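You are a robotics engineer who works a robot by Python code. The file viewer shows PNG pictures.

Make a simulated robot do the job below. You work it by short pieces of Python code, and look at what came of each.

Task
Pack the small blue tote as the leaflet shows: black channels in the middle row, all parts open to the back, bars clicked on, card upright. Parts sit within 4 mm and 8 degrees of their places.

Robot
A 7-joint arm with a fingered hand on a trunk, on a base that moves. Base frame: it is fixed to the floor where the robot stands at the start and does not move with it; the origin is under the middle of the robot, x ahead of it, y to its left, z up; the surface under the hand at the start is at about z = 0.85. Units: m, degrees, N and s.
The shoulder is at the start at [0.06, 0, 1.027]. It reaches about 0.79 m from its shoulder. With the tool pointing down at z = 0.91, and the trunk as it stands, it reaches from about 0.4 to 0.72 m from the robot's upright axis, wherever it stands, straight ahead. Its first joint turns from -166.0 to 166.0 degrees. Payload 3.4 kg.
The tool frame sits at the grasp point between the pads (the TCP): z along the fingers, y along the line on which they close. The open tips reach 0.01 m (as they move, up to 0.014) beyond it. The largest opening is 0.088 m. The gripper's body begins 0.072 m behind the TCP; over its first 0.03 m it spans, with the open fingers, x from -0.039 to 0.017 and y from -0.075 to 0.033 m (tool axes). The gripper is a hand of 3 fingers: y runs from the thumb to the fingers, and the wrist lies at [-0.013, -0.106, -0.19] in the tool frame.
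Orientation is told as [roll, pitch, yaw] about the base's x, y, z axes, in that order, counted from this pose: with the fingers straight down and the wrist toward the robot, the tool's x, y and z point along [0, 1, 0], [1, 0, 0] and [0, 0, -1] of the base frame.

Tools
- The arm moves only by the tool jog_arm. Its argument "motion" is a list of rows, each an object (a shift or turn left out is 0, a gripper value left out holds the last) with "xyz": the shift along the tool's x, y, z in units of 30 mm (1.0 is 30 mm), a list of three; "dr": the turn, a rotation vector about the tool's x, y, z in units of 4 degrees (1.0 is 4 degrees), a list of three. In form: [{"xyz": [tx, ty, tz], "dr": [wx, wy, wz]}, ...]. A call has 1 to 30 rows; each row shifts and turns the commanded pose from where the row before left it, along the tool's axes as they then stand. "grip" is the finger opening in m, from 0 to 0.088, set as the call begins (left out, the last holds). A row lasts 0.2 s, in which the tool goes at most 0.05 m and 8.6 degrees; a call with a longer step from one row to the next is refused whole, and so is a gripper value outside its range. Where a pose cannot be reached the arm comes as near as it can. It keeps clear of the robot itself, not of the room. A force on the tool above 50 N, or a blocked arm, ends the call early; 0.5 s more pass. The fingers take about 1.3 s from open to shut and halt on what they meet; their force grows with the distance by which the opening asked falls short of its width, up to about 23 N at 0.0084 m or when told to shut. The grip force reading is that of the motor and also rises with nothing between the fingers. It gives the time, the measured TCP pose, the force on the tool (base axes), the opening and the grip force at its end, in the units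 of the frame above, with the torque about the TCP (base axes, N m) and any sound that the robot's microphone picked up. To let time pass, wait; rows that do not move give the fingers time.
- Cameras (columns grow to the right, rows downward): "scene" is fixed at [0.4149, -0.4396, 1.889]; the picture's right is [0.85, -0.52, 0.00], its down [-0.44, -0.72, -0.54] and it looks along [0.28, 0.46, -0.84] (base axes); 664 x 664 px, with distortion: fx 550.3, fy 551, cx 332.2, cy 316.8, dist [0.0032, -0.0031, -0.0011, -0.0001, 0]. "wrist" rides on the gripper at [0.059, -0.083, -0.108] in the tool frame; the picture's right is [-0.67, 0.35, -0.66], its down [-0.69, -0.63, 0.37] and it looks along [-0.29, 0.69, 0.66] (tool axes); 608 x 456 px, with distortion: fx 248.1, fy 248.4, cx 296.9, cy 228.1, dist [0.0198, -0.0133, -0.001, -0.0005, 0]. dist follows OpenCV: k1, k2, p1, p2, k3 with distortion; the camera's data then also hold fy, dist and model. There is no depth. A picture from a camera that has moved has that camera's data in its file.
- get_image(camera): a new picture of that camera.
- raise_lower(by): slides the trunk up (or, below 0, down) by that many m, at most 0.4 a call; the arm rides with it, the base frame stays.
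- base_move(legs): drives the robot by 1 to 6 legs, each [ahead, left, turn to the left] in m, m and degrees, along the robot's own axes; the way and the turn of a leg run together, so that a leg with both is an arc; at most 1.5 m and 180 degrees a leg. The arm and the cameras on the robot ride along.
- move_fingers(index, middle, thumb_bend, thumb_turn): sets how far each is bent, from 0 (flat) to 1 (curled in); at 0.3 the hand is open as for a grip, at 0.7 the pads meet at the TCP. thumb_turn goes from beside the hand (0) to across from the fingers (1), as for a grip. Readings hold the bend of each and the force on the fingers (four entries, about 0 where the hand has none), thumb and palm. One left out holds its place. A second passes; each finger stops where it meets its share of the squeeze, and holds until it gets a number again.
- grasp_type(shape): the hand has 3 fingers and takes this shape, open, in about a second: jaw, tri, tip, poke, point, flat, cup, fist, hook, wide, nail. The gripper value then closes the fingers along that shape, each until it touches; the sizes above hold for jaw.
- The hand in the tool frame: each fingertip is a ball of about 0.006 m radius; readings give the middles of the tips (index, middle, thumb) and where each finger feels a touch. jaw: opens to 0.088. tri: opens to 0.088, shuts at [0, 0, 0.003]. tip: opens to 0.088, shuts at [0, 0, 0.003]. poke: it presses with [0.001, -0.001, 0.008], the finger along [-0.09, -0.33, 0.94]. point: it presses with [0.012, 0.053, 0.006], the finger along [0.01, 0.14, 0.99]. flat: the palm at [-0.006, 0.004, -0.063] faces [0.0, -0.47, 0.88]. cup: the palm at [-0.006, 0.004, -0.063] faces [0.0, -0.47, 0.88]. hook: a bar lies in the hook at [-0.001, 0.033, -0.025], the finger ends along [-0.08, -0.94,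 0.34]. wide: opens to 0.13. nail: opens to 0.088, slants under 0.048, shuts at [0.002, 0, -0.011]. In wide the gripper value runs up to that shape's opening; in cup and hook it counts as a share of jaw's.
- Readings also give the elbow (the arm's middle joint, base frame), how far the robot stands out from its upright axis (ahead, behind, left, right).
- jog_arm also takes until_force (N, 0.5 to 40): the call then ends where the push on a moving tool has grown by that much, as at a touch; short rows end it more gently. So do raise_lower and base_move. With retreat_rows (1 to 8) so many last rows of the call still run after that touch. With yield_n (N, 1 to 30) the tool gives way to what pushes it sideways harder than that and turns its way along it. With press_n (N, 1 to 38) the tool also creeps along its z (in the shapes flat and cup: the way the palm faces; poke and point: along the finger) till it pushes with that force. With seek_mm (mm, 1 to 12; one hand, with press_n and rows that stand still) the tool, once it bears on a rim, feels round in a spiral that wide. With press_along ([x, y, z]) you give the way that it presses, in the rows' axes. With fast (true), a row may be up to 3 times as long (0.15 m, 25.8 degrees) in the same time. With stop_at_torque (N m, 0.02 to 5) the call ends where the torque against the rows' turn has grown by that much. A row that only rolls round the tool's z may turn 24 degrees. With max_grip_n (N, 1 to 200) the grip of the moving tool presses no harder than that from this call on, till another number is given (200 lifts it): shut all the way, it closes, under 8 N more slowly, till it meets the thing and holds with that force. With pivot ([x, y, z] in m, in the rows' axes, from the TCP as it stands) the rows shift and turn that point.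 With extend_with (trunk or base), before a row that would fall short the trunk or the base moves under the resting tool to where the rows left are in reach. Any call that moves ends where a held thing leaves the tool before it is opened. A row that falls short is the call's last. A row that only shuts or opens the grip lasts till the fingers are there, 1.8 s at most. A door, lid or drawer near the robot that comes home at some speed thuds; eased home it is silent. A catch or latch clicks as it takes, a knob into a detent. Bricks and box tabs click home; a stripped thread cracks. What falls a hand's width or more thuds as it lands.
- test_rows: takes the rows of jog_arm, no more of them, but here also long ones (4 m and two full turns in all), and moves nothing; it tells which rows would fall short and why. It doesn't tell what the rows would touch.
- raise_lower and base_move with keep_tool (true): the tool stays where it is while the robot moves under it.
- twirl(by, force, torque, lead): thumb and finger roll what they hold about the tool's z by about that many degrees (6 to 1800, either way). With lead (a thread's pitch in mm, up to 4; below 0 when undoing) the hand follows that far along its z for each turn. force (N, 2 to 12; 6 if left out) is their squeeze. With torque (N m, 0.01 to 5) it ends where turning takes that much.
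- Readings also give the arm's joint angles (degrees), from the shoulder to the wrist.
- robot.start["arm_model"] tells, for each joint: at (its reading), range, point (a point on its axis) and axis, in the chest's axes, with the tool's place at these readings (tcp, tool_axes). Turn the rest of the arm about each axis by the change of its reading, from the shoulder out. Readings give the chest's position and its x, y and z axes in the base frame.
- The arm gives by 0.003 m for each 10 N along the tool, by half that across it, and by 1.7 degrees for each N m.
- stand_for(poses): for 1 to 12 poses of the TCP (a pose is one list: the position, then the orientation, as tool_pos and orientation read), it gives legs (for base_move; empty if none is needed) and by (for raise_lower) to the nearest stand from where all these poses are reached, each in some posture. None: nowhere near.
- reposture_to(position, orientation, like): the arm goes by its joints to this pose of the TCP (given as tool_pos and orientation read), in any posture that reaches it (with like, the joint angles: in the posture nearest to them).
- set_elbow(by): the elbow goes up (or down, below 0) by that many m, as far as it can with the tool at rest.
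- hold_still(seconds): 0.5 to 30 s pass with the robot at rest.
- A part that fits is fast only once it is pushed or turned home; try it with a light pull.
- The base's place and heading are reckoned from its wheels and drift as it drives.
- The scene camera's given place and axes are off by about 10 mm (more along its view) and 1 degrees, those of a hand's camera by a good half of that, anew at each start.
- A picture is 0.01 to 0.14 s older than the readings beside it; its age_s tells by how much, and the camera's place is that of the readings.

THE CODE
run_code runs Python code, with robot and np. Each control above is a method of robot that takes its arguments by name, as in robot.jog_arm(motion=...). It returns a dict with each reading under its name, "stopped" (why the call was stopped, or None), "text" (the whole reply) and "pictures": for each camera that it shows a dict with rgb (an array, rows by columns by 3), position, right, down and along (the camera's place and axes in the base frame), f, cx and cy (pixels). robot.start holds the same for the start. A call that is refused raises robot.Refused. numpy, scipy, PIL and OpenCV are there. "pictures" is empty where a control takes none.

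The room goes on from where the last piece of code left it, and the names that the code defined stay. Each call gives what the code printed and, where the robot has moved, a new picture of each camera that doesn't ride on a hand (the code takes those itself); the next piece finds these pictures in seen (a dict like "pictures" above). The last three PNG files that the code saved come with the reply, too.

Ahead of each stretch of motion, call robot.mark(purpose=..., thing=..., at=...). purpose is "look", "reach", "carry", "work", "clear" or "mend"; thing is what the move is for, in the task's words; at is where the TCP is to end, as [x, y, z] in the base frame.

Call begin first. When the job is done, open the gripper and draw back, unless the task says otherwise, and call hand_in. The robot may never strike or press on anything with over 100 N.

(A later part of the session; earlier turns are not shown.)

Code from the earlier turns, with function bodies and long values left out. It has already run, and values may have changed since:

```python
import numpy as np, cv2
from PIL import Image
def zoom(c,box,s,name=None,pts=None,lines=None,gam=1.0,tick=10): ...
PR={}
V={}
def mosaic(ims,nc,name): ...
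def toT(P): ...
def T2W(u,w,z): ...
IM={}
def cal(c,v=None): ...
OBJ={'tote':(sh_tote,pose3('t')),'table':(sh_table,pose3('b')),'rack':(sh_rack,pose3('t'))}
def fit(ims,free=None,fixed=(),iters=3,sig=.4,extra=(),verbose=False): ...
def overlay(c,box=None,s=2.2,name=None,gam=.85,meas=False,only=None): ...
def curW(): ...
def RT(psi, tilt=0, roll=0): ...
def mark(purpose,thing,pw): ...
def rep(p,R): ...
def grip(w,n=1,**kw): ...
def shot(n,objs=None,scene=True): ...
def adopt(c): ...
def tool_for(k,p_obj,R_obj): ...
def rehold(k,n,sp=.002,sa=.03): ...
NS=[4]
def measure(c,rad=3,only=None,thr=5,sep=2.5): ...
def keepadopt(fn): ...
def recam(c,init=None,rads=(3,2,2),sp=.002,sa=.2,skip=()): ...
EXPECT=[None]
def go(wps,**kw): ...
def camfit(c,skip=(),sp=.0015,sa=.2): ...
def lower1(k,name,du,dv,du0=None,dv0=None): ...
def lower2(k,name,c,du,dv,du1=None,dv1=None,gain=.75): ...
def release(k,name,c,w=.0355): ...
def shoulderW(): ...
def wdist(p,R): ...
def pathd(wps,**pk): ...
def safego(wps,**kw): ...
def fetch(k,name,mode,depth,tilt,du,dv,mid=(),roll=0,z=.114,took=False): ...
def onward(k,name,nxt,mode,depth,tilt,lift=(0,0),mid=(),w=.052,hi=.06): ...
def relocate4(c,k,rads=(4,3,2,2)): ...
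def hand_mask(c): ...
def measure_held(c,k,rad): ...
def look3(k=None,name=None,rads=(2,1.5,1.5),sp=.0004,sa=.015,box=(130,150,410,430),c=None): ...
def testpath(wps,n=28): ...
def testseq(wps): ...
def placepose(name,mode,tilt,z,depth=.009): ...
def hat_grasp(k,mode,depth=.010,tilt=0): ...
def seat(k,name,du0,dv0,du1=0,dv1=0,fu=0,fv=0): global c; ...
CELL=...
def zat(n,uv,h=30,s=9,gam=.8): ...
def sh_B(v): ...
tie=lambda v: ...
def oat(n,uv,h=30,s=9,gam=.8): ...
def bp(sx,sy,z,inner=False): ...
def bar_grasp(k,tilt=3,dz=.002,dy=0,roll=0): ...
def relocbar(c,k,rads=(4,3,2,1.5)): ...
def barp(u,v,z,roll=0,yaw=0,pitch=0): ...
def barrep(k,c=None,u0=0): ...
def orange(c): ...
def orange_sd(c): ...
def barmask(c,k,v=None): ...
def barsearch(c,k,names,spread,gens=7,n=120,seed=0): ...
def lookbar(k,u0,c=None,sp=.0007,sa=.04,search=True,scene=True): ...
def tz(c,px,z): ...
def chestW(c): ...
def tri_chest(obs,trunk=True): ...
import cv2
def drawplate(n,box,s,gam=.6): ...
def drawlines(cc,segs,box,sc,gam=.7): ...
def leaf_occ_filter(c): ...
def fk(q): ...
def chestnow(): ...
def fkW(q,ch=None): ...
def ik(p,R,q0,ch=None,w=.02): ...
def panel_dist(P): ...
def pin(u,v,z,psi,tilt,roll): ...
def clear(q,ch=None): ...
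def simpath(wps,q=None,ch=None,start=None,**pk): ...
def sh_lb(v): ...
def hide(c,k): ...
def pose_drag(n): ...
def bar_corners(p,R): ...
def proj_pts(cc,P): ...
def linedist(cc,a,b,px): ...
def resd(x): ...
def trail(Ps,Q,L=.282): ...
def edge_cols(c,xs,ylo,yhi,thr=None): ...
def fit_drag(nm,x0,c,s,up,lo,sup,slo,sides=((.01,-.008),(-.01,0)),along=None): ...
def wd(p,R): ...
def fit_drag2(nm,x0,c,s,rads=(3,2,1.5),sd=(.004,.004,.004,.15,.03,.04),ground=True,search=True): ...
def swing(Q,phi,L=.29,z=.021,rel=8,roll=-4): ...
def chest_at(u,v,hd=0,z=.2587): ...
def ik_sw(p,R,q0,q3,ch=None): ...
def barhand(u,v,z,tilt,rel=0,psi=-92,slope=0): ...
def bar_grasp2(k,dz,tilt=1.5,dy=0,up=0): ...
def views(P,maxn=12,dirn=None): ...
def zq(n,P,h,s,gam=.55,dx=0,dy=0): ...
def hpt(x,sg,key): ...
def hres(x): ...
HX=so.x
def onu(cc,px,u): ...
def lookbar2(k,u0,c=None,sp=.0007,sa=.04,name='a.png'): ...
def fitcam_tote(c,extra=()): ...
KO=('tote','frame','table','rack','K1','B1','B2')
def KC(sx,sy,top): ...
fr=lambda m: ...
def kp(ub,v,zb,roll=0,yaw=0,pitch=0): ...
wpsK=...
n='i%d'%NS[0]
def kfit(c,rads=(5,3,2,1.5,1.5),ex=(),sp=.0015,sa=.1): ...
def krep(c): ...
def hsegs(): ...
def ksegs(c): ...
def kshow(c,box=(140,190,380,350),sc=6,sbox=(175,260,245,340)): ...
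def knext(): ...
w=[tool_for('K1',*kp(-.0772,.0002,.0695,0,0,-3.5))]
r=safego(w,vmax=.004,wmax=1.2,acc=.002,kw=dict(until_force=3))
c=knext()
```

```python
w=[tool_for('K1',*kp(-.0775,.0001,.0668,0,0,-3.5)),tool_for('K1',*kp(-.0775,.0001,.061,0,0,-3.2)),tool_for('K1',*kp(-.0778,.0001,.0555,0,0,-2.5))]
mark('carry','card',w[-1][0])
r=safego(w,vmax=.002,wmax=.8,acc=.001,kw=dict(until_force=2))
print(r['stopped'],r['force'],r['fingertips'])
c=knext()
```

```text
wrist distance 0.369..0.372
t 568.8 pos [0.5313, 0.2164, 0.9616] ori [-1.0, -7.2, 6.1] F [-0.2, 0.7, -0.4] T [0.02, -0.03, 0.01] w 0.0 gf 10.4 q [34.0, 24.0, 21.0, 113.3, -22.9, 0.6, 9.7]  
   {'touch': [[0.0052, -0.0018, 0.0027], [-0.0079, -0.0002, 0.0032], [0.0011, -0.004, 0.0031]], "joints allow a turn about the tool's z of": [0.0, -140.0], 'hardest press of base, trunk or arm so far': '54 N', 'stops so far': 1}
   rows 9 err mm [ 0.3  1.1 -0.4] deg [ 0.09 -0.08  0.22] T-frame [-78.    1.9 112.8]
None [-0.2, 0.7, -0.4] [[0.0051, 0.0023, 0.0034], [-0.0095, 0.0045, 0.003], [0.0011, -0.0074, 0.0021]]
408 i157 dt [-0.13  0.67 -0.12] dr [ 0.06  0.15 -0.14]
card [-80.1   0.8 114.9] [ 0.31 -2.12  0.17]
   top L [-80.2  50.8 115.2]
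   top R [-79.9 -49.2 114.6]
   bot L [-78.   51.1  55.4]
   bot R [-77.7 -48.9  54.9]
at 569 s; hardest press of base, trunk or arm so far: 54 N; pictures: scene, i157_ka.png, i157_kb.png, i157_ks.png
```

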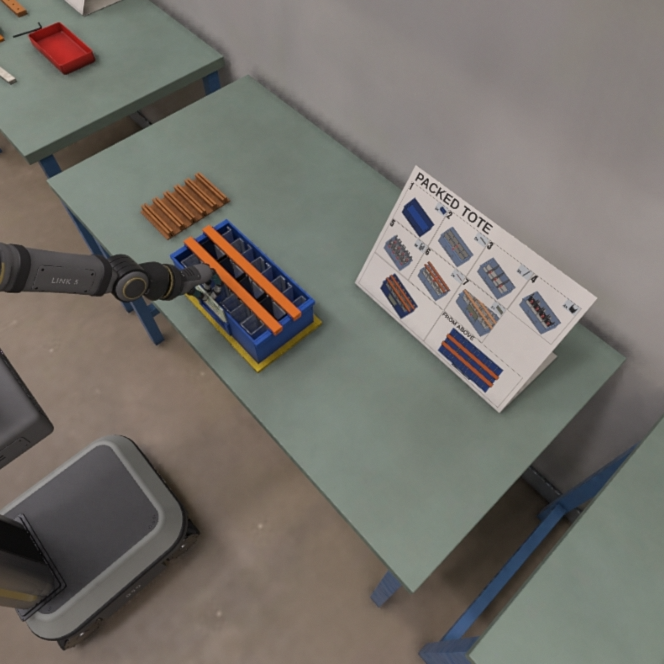

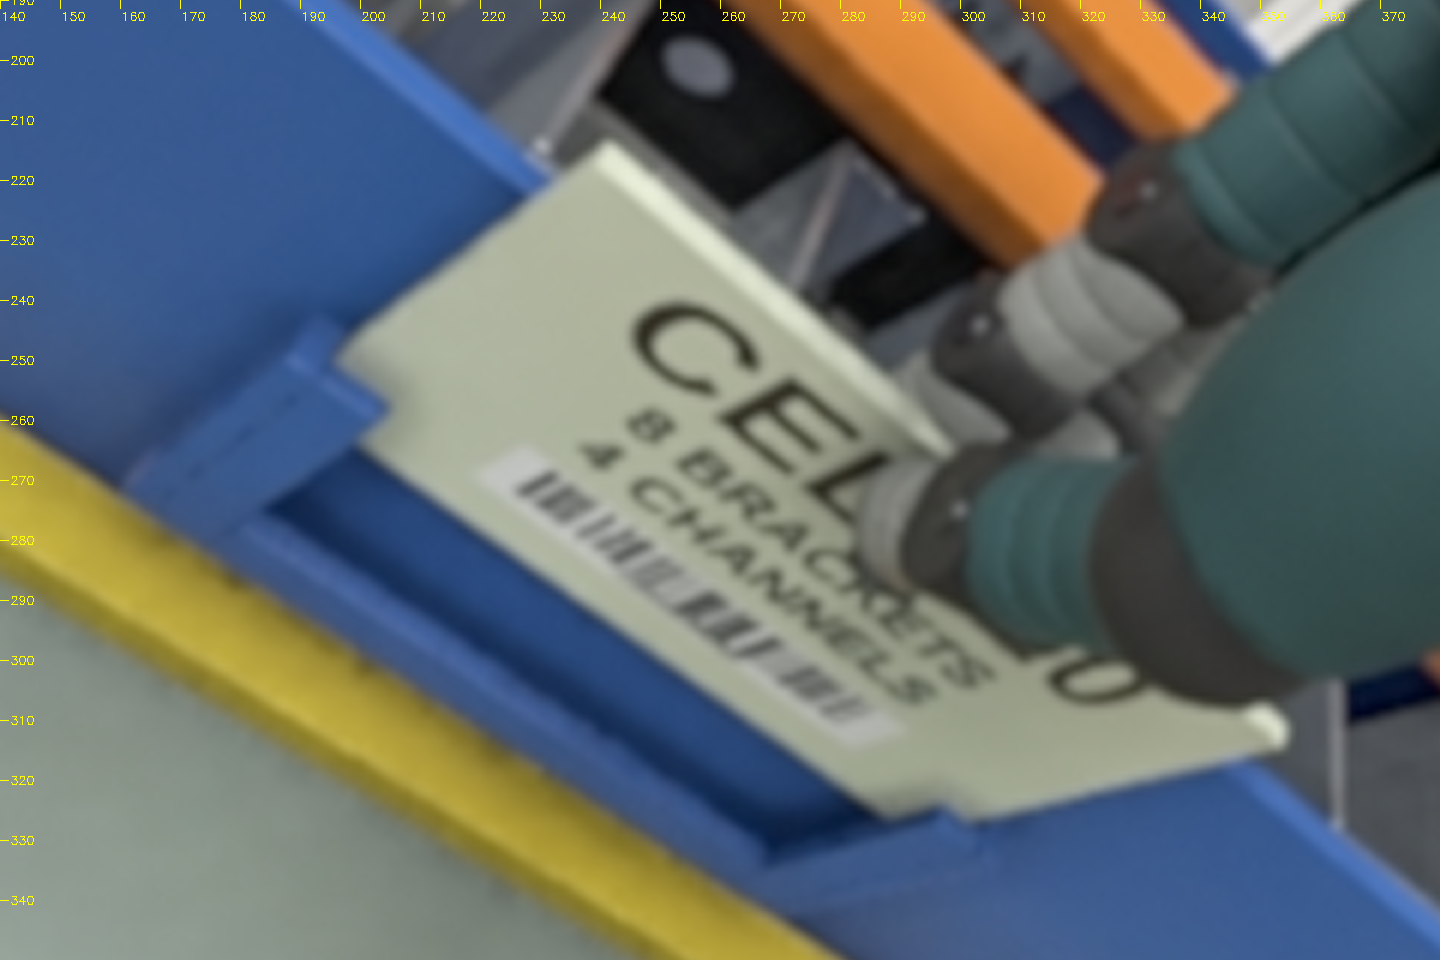

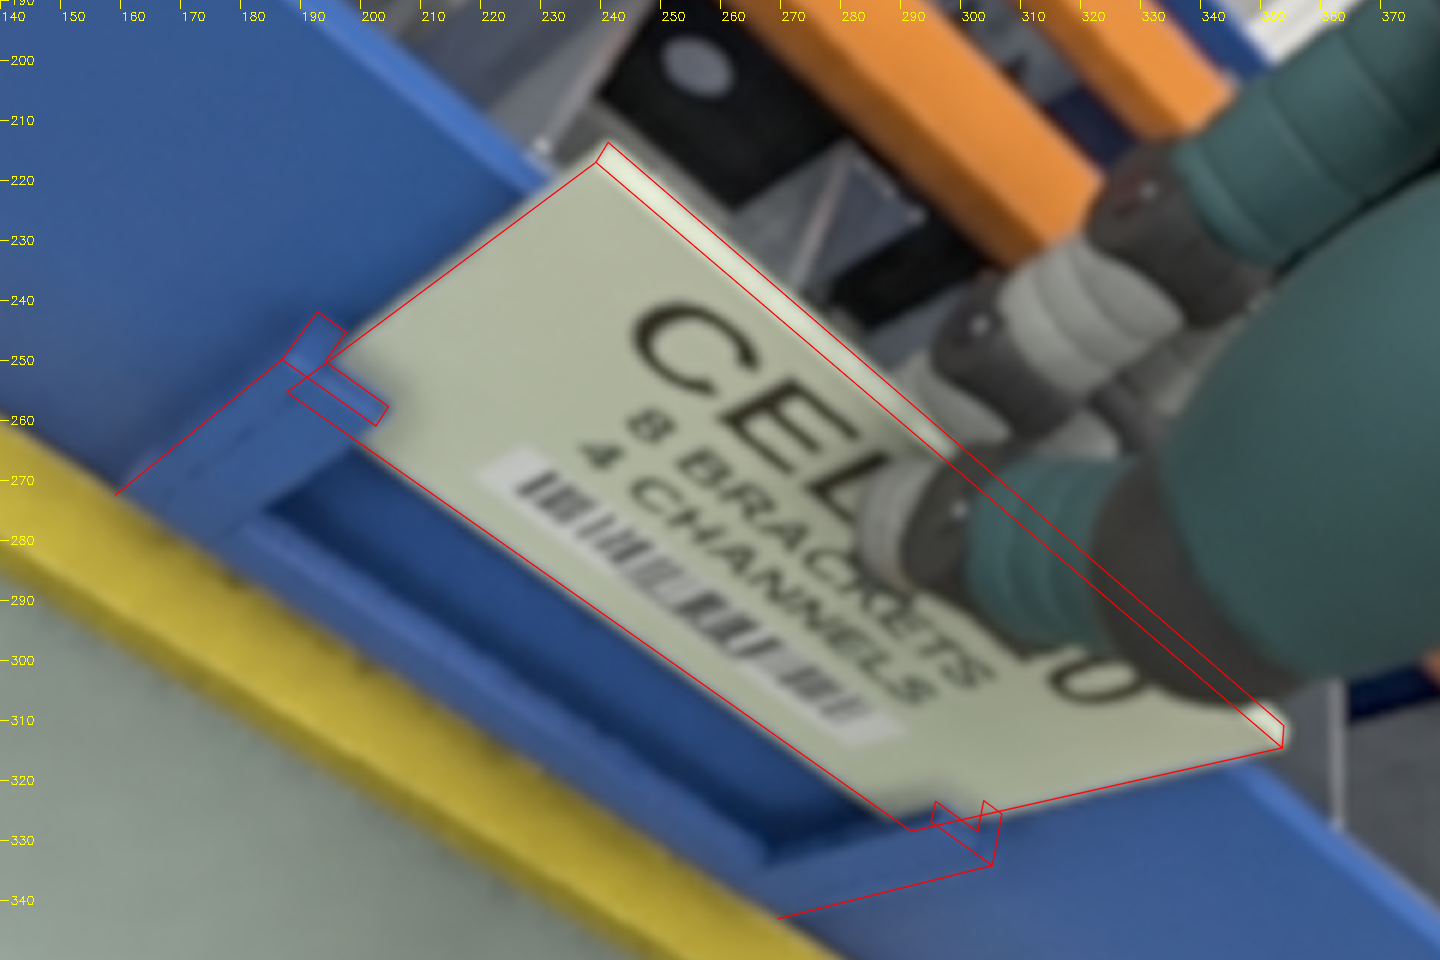

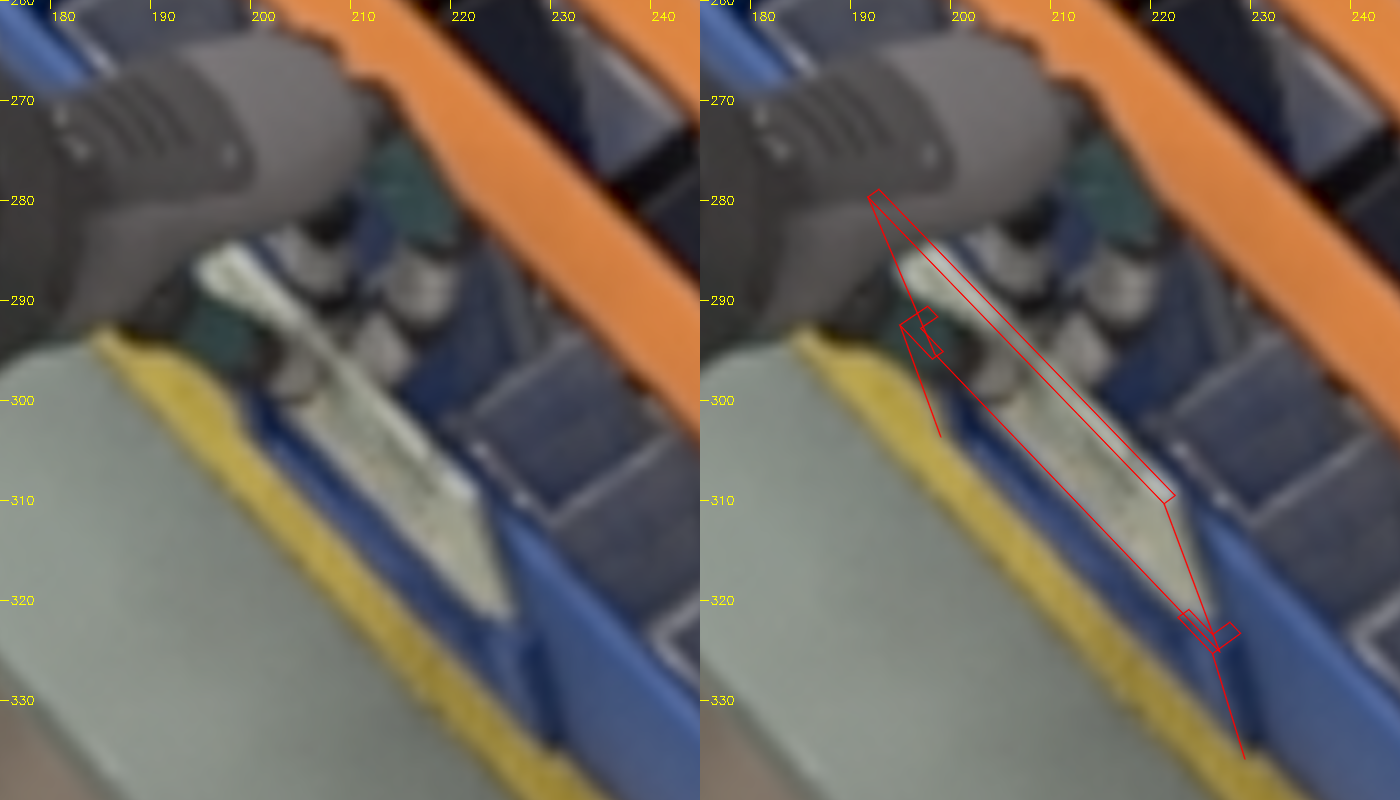

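```python
mark('clear','card',curW()[0])
r=grip(.014,3)
print(r['text'][:700])
n='i%d'%NS[0]; NS[0]+=1
c=shot(n,objs={k:OBJ[k] for k in KO if k!='K1'}); fitcam_tote(c); adopt(c); EXPECT[0]=None
s=IM[n+'_s']
zoom(cal(c),(140,190,380,350),6,name=n+'_a.png',gam=.75)
mosaic([zoom(cal(s),(175,260,245,340),10,gam=.75)],1,n+'_s.png')
```

```text
t 570.5 pos [0.5313, 0.2163, 0.9617] ori [-1.0, -7.2, 6.0] F [0.1, 0.4, 0.5] T [-0.01, -0.01, -0.01] w 0.0129 gf 0.1 q [34.0, 24.0, 21.0, 113.3, -22.9, 0.6, 9.7]  
   {'mean force': [0.04, 0.07, -0.12], "joints allow a turn about the tool's z of": [0.0, -140.0], 'hardest press of base, trunk or arm so far': '54 N', 'stops so far': 1}
   tips [[0.0051, 0.0127, 0.0036], [-0.01, 0.0131, 0.0043], [-0.0004, -0.0144, 0.0024]] [0.0, 0.0, 0.1, 0.1, 0.0, 0.0]
time_s: 570.5
tool_pos: [0.5313, 0.2163, 0.9617]
orientation: [-1.0, -7.2, 6.0]
force: [0.1, 0.4, 0.5]
mean force: [0.04, 0.07, -0.12]
ft_torque: [-0.01, -0.01, -0.01]
gripper_width: 0.0129
grip_force: 0.1
shape: jaw
bend: [0.63, 0.63, 0.64, 1.0]
finger forces: [0.0, 0.0, 0.1, 0.1, 0.0, 0.0]
fingertips: [[0.0051, 0.0127, 0.0036], [-0.01, 0.0131, 0.0043], [-0.0004, -0.0144, 0.0024]]
joint angles: [34.0, 24.0, 21.0, 113.3, -22.9, 0.6, 9.7]
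elbow: [0.1625, 0.1769, 1.3361]
joints allow a turn about the tool's z of: [0.0, -140.0]
trunk travel left (down, up): [-0.581, 0.009]
robot x, y, heading: [-0.0257, 0.2102, 11.1]
stands out: [0.591, 0.277, 0.264, 0.263]
chest position: [-0.026, 0.2076, 1.10
433 i158 dt [-0.04  0.75 -0.25] dr [ 0.06  0.14 -0.11]
at 571 s; hardest press of base, trunk or arm so far: 54 N; pictures: scene, i158_a.png, i158_s.png
```

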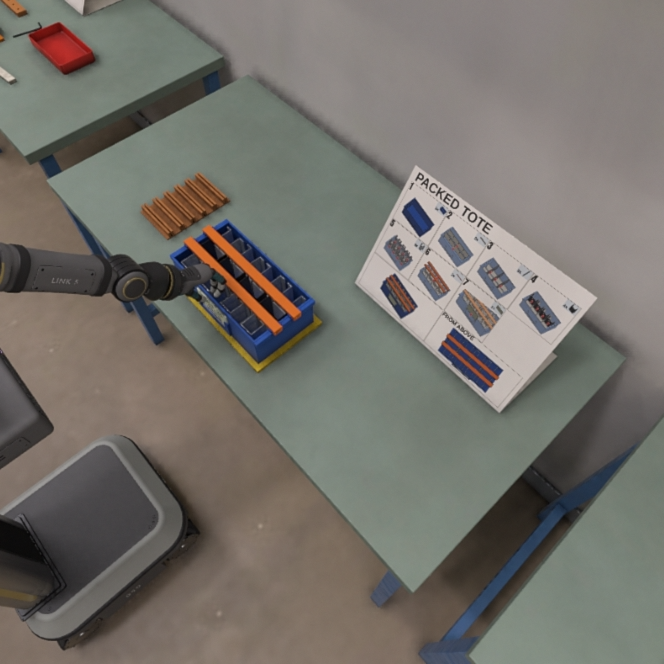

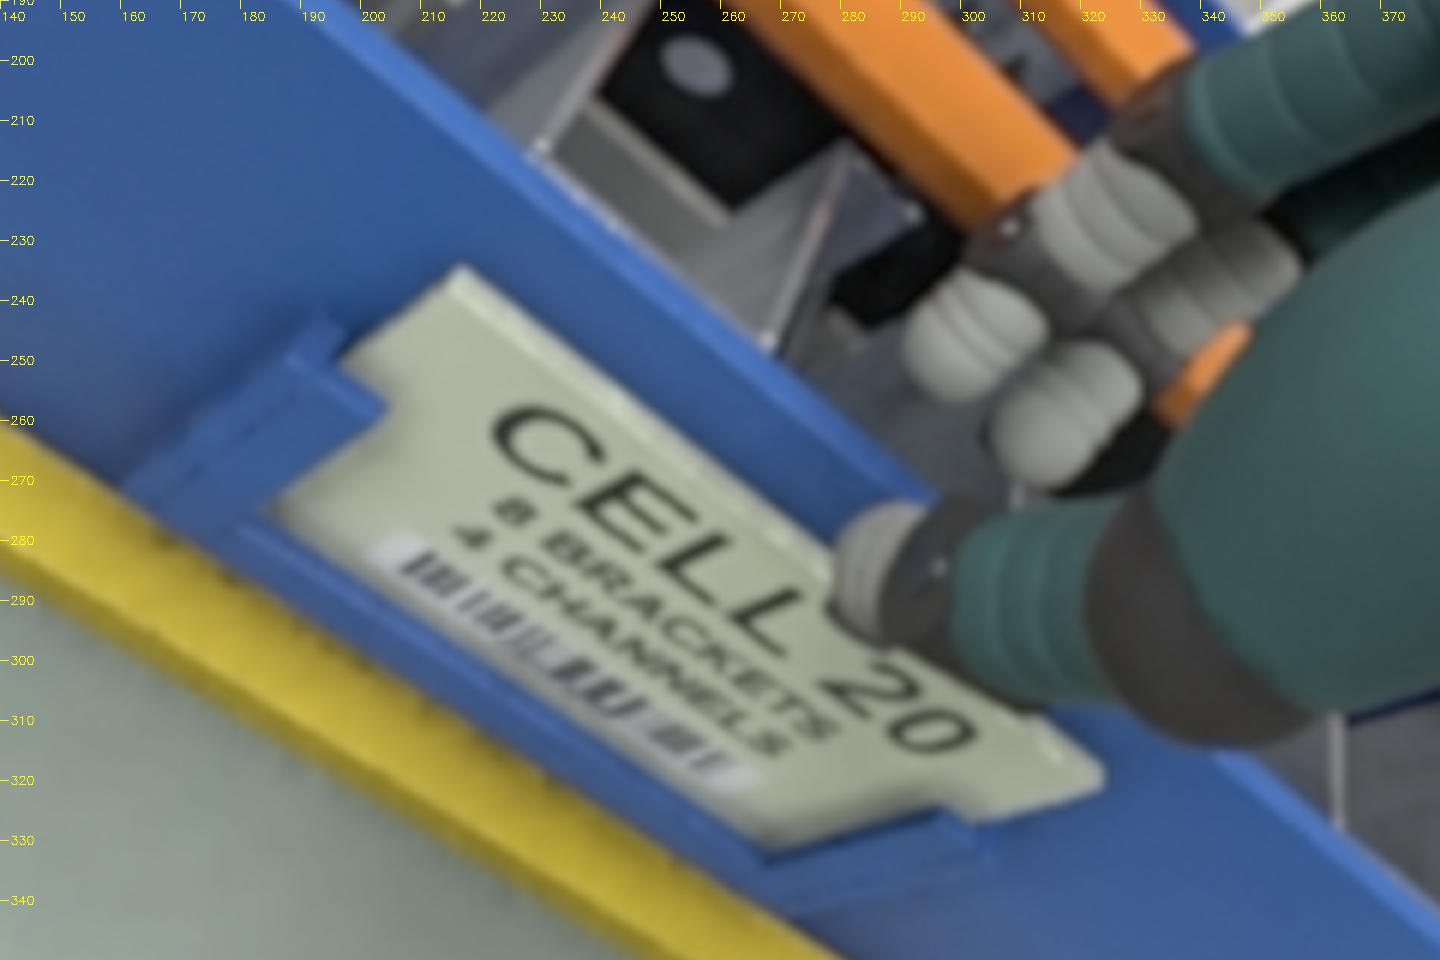

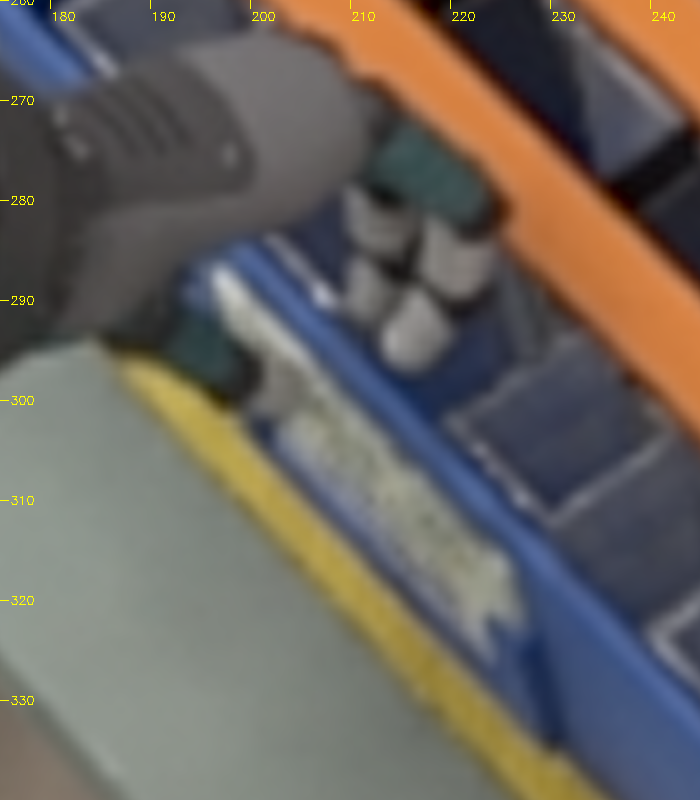

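```python
cc=cal(c)
for nm,px,u in (('TL back',(217,234),-.0767),('TL front',(214.3,237),-.0797),('TR front',(323.5,321),-.0797),('TR back',(324,318),-.0767)):
    print(nm,onu(cc,px,u))
def seated(zt=.0858,u=-.078,v=.0005):
    p,R=barp(u,v,zt); f=lambda sx,sy,t:p+R@np.array(KC(sx,sy,t)(V))
    return [[f(-1,1,1),f(-1,1,0),f(-1,-1,0),f(-1,-1,1),f(-1,1,1)],[f(-1,1,1),f(1,1,1),f(1,-1,1),f(-1,-1,1)]]
zoom(cc,(140,190,380,350),6,name='i158_b.png',gam=.75,lines=seated()+hsegs());
```

```text
TL back [-76.7  49.5  87.4]
TL front [-79.7  49.9  87.5]
TR front [-79.7 -49.5  87.8]
TR back [-76.7 -50.3  87.2]
at 571 s; hardest press of base, trunk or arm so far: 54 N; pictures: i158_b.png
```

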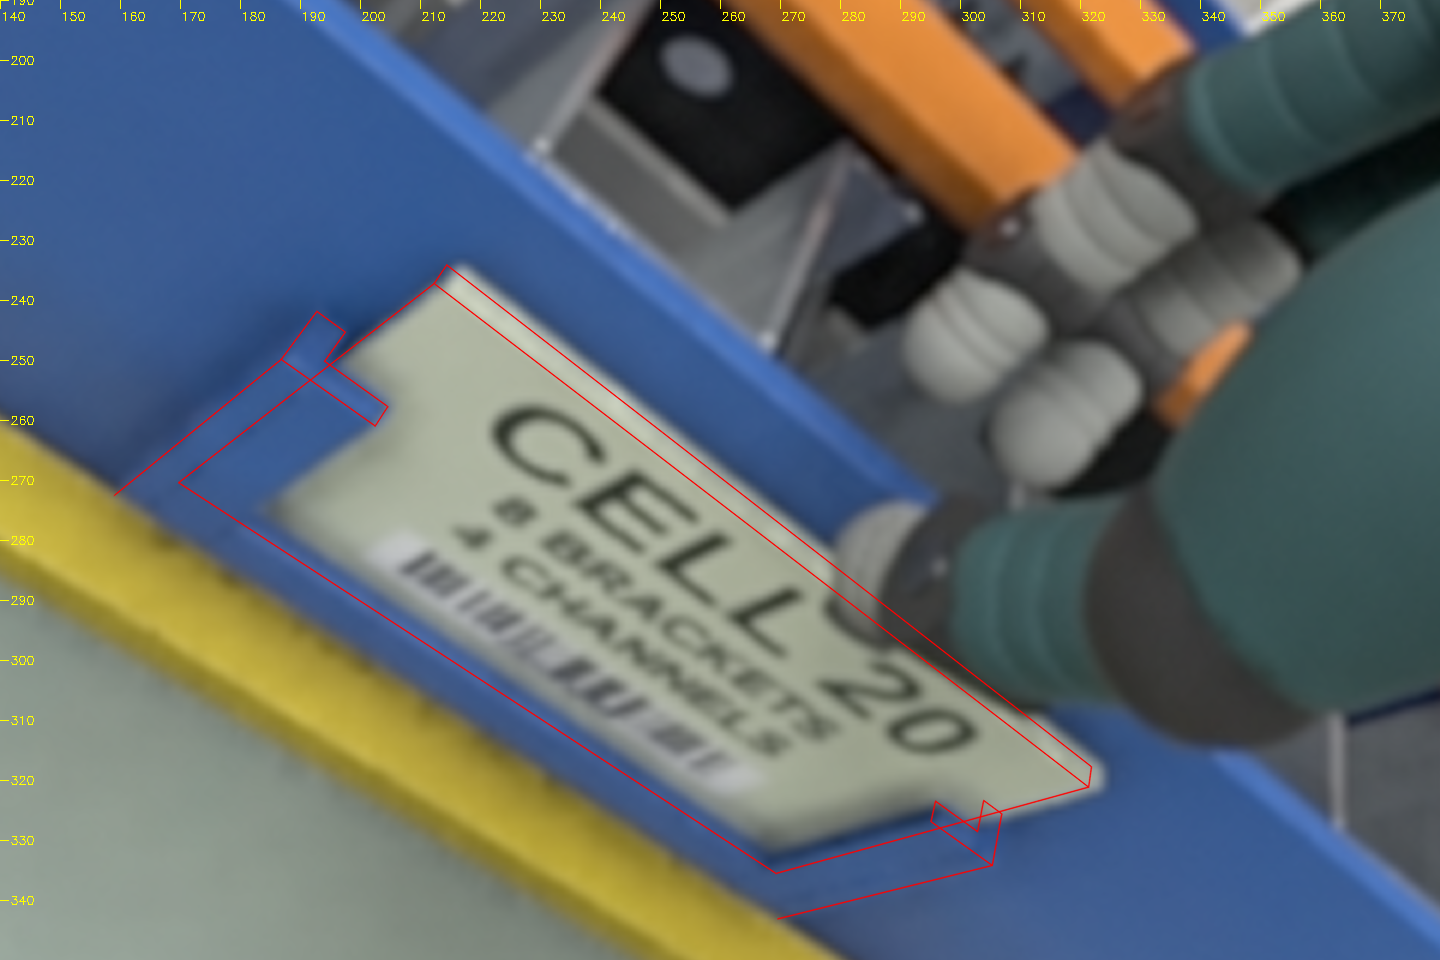

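```python
p0,Rc=curW()
w=[(T2W(-.086,.002,.155),Rc),(T2W(-.135,.01,.27),RT(-4,2,-1))]
simpath(w)
mark('clear','card',w[-1][0])
r=safego(w,grip=.075)
print(r['stopped'],r['force'],r['gripper_width'])
n='i%d'%NS[0]; NS[0]+=1
c=shot(n,objs={k:OBJ[k] for k in KO if k!='K1'}); fitcam_tote(c); adopt(c); EXPECT[0]=None
s=IM[n+'_s']
zoom(cal(c),(0,0,608,456),2.5,name=n+'_a.png',gam=.75)
zoom(cal(s),(150,200,340,390),6,name=n+'_s.png',gam=.7);
```

```text
9 rows {'fore': 489, 'wrist': 478, 'hand': 386, 'cam': 477, 'err': 0} wrist 0.371..0.399 [ 64.   1.  49. 106.   8.  39. -17.]
   wrist distance 0.371..0.400
t 572.7 pos [0.4742, 0.2153, 1.1196] ori [-1.2, 1.9, 7.0] F [0.1, -0.8, -0.4] T [0.04, -0.01, -0.04] w 0.0759 gf 0.0 q [69.7, 1.2, 54.7, 105.9, 7.1, 38.8, -15.6]  
   {"joints allow a turn about the tool's z of": [120.0, -110.0], 'hardest press of base, trunk or arm so far': '54 N', 'stops so far': 1}
   rows 9 err mm [0.4 1.9 0.8] deg [-0.19 -0.12 -0.08] T-frame [-134.2   11.8  270.8]
None [0.1, -0.8, -0.4] 0.0759
200 i159 dt [0.79 1.2  0.38] dr [-0.39 -0.04 -0.21]
at 573 s; hardest press of base, trunk or arm so far: 54 N; pictures: scene, i159_a.png, i159_s.png
```

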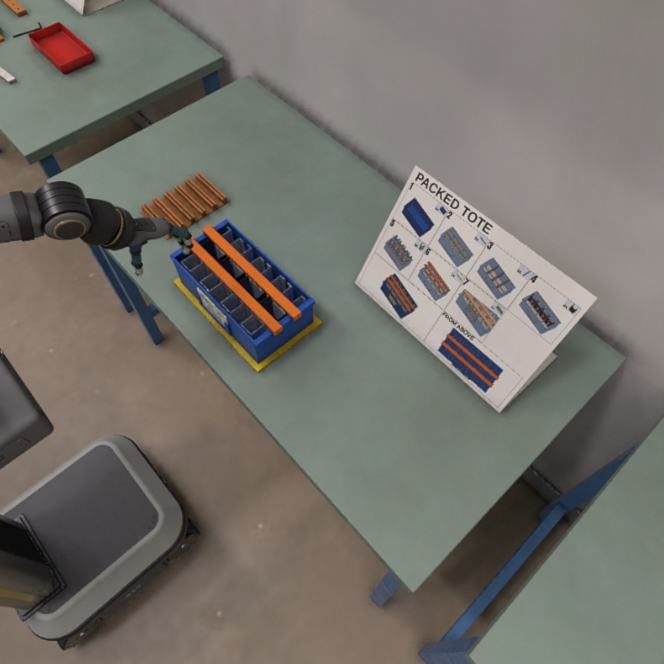

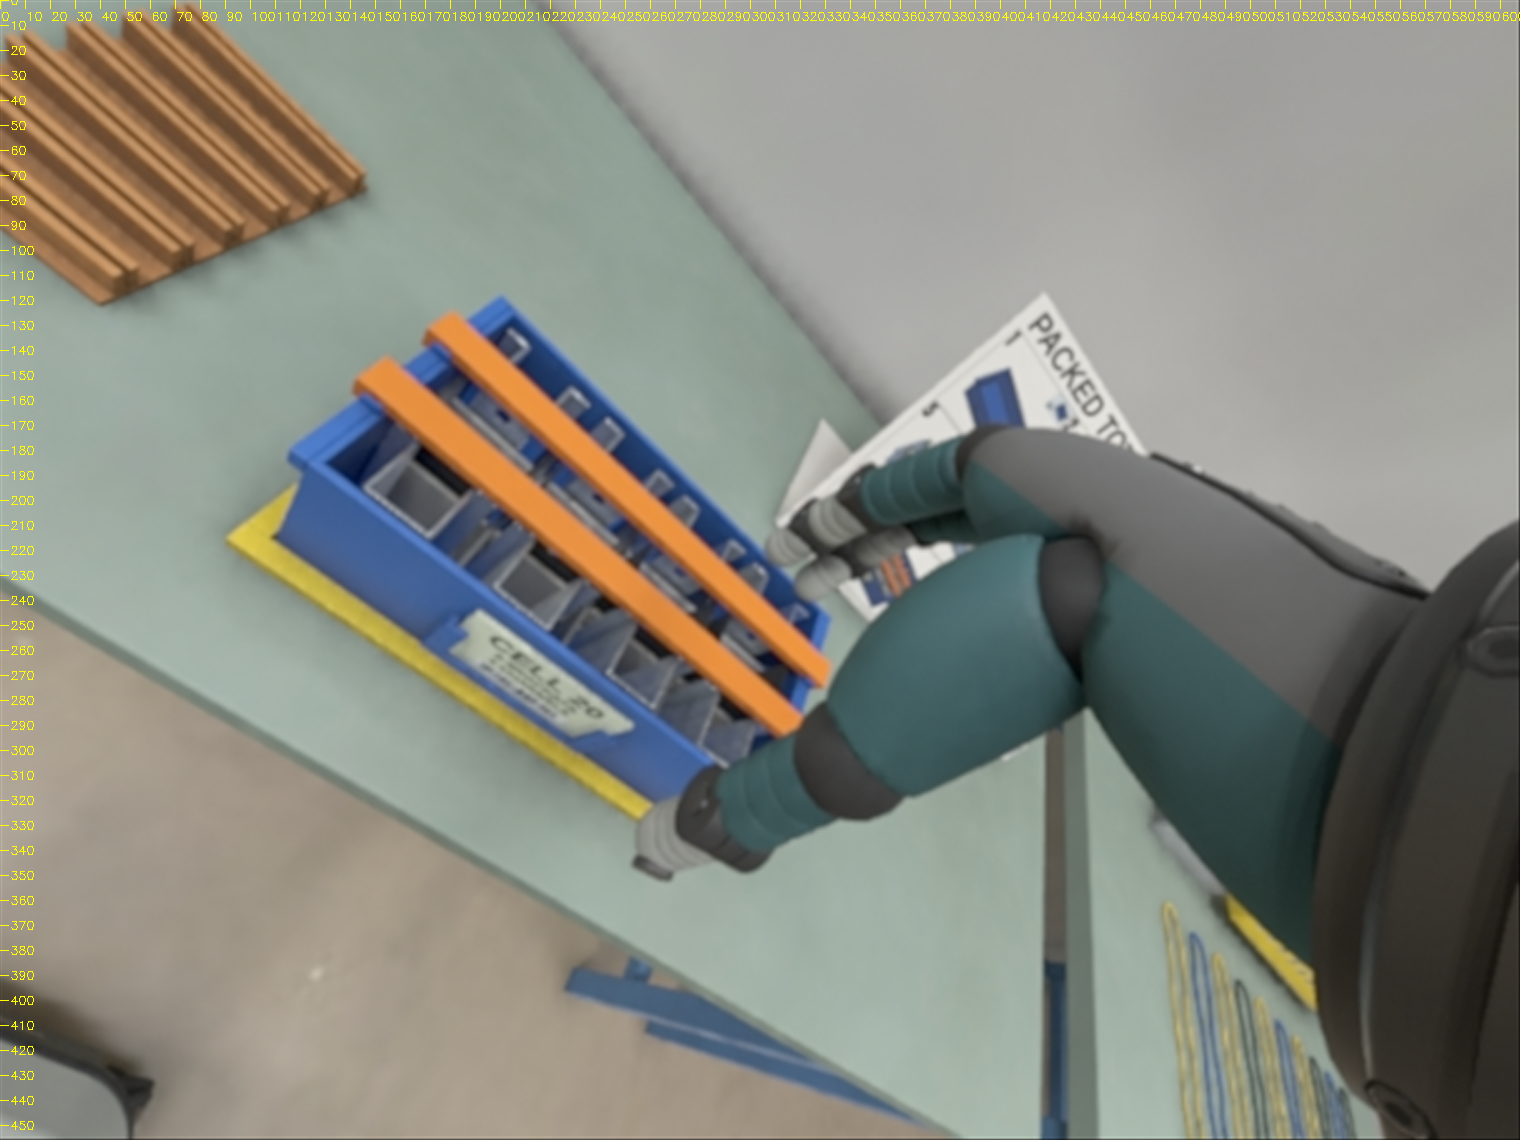

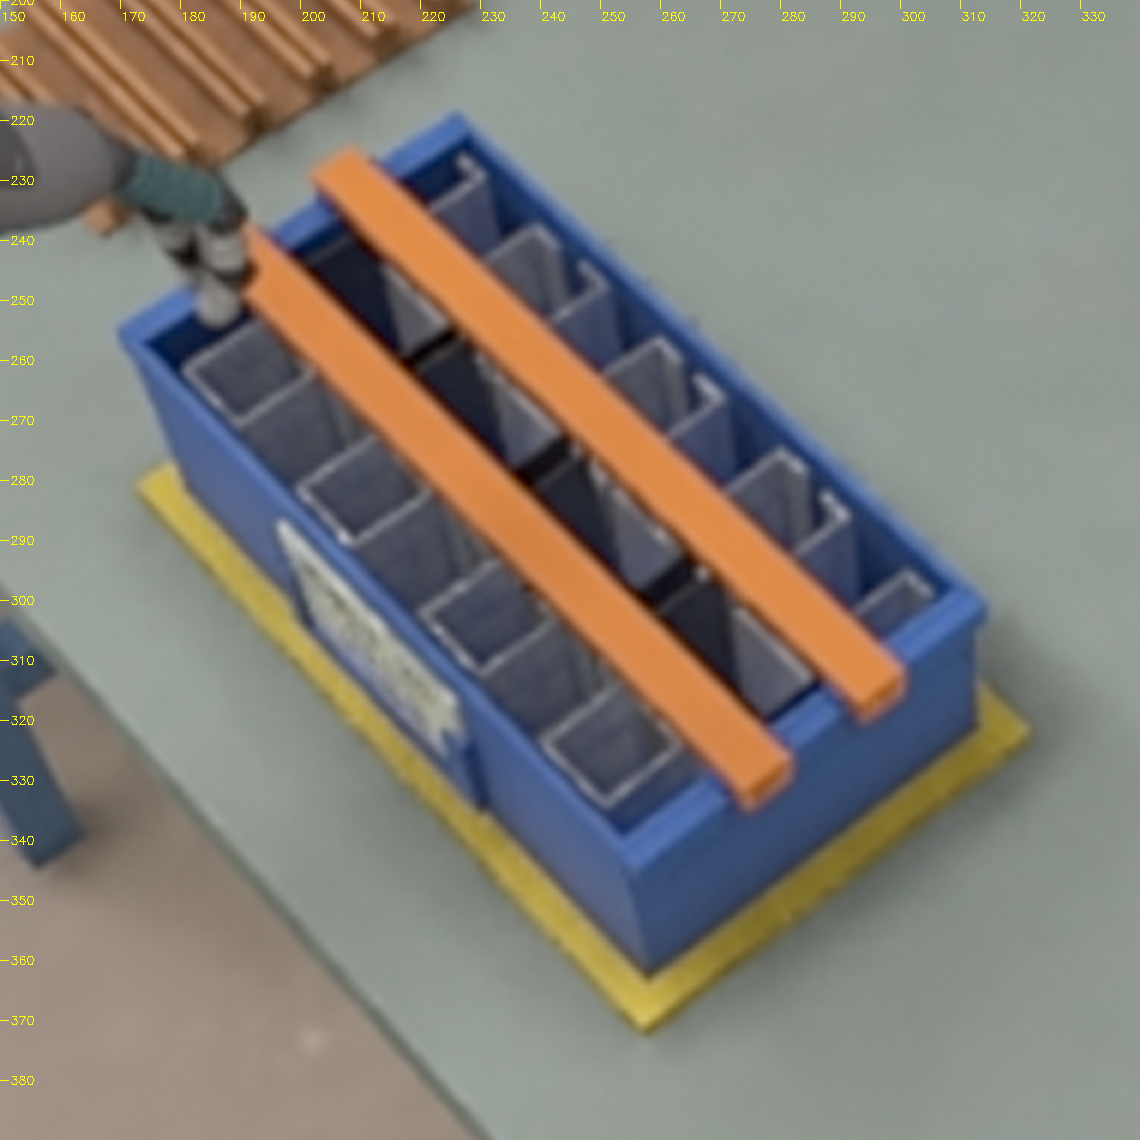

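```python
a=robot.start['pictures']['scene']['rgb'].astype(float); b=s['rgb'].astype(float)
e=IM['i154_s']['rgb'].astype(float)
g=lambda x:cv2.GaussianBlur(x,(0,0),.8)
d=np.abs(g(e)*(b.mean()/e.mean())-g(b)).max(2)
D=np.clip(d*6,0,255).astype(np.uint8)[200:390,150:340]; D=cv2.resize(D,None,fx=3.49,fy=3.49,interpolation=cv2.INTER_CUBIC)
mosaic([a.astype(np.uint8),b.astype(np.uint8),np.dstack([D]*3)],3,'final_cmp.png')
print([k for k in OBJ]); print(CELL)
parts=[k for k in OBJ if k not in KO and k!='grid' and k[0] not in 'LX']
print(parts)
c2=dict(c); 
c['objs']={k:OBJ[k] for k in OBJ if k!='K1'}
overlay(c,(100,110,350,330),6,name='final_o.png',gam=.6,only=parts+['B1','B2']);
zoom(cal(c),(155,225,265,310),10,name='final_card.png',gam=.75,lines=seated(.0868,-.0779,0));
```

```text
['tote', 'table', 'rack', 'leaf', 'C1', 'C2', 'C3', 'C4', 'H1', 'H2', 'H3', 'H4', 'H5', 'H6', 'H7', 'H8', 'K1', 'B1', 'frame', 'grid', 'B2']
{'C4': 'M1', 'C2': 'M2', 'C3': 'M3', 'C1': 'M4', 'H3': 'F1', 'H6': 'F2', 'H8': 'F3', 'H5': 'F4', 'H1': 'B1', 'H2': 'B2', 'H7': 'B3', 'H4': 'B4'}
['leaf', 'C1', 'C2', 'C3', 'C4', 'H1', 'H2', 'H3', 'H4', 'H5', 'H6', 'H7', 'H8']
at 573 s; hardest press of base, trunk or arm so far: 54 N; pictures: final_cmp.png, final_o.png, final_card.png
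```

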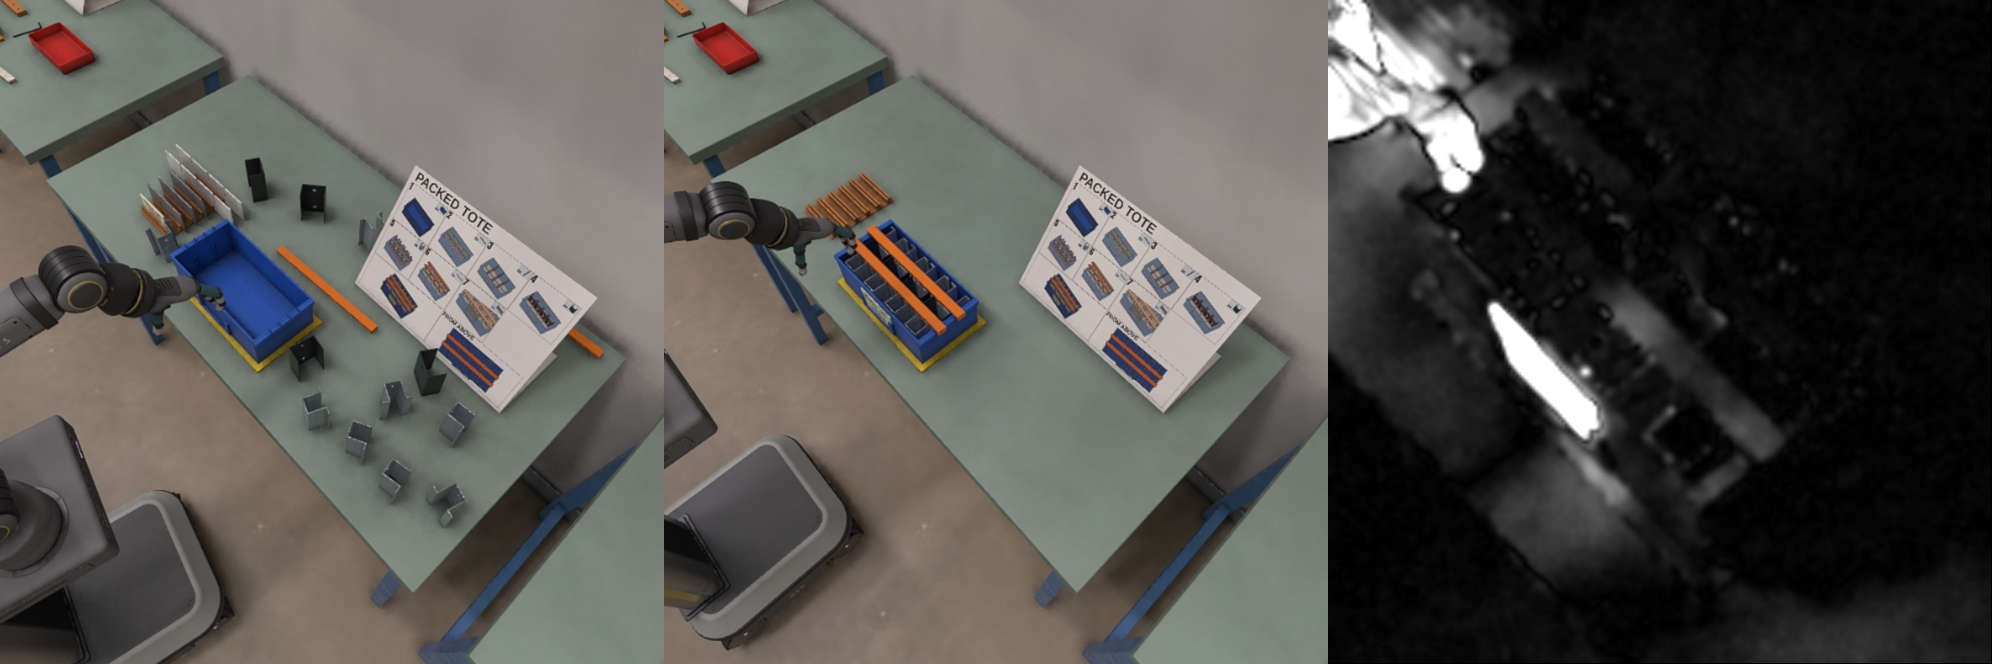

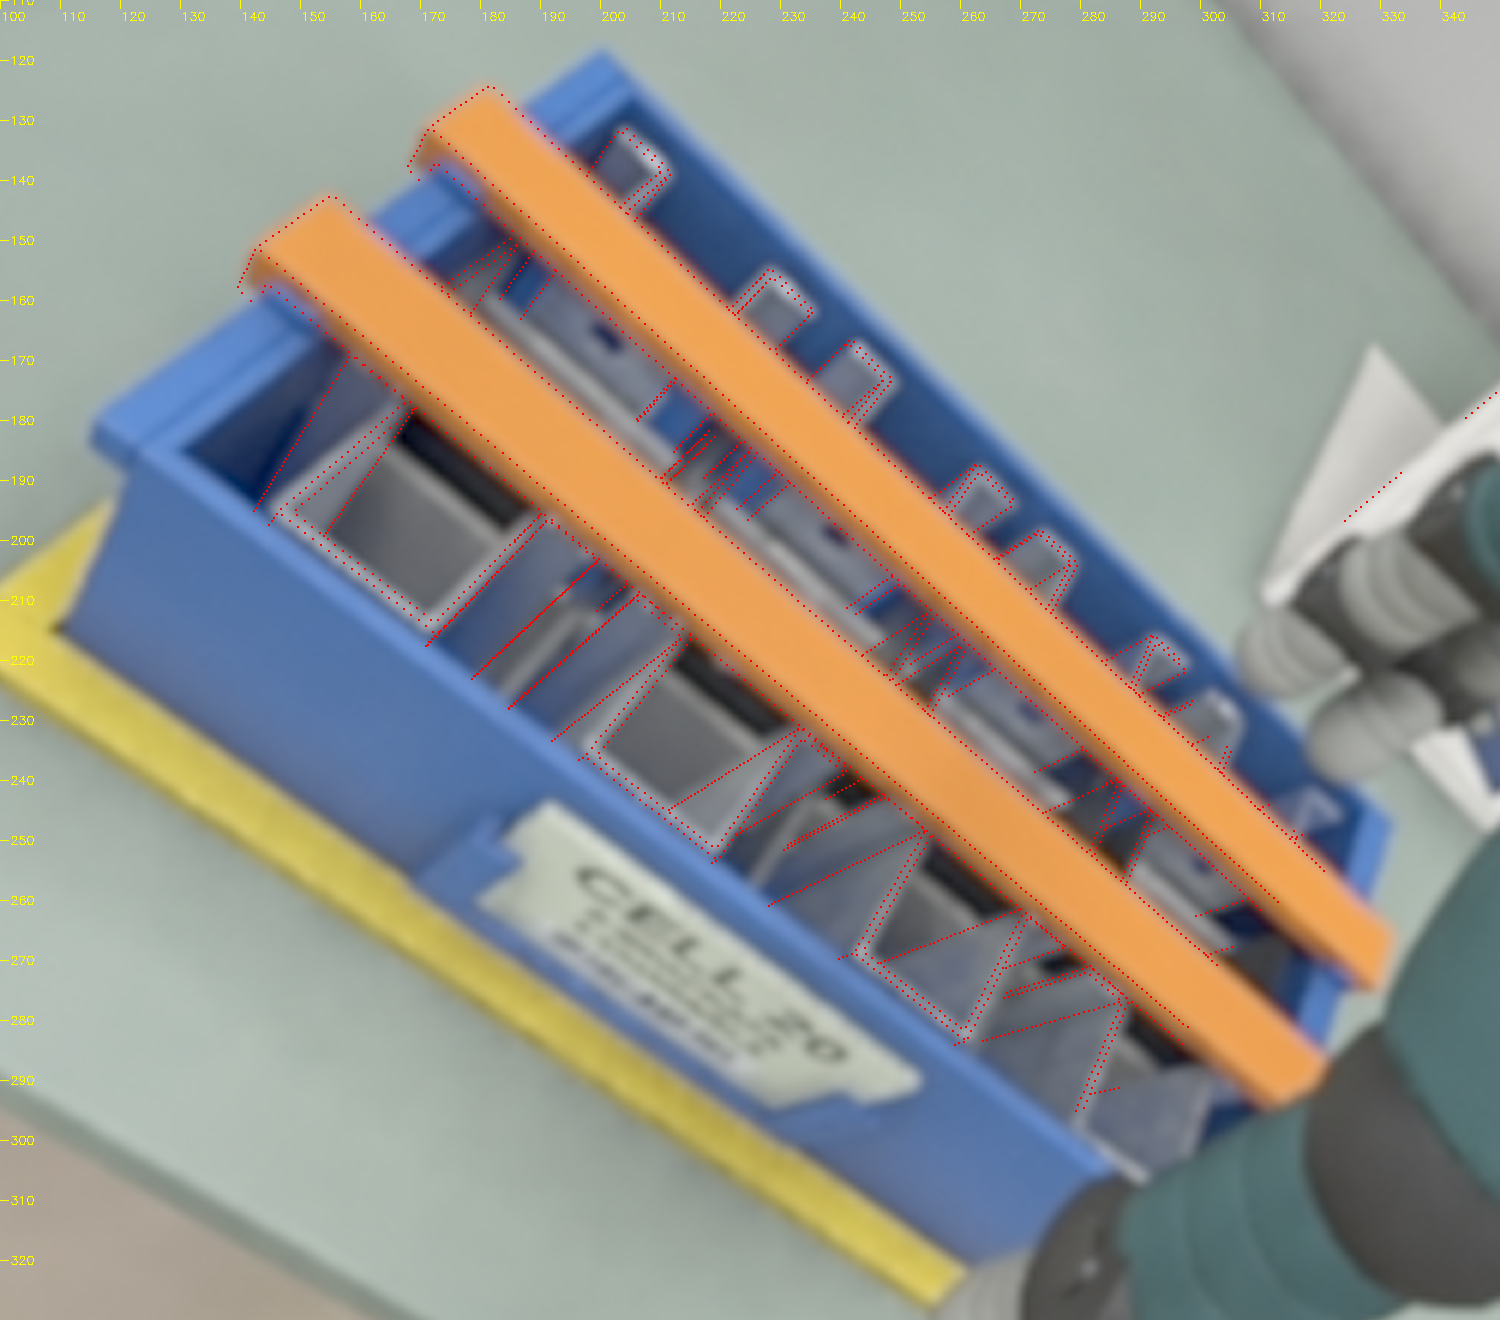

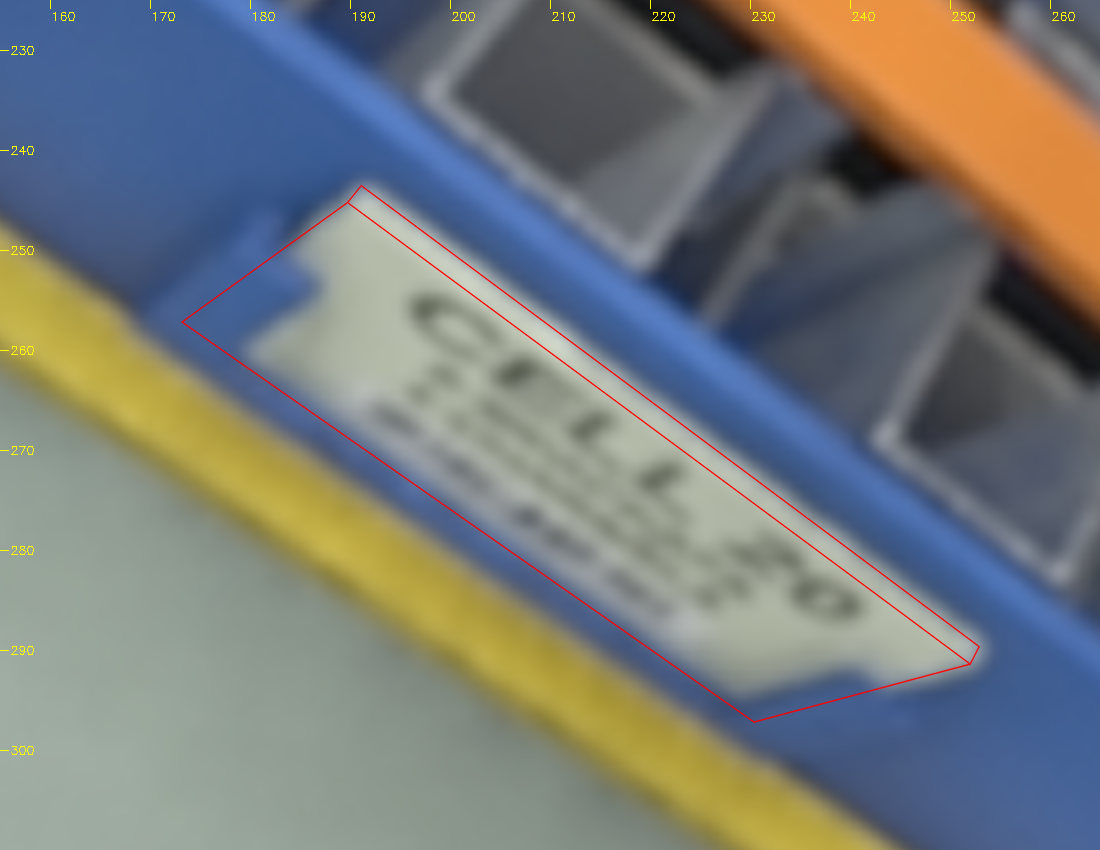

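Request:
hand_in()

```text
Handed in.
```

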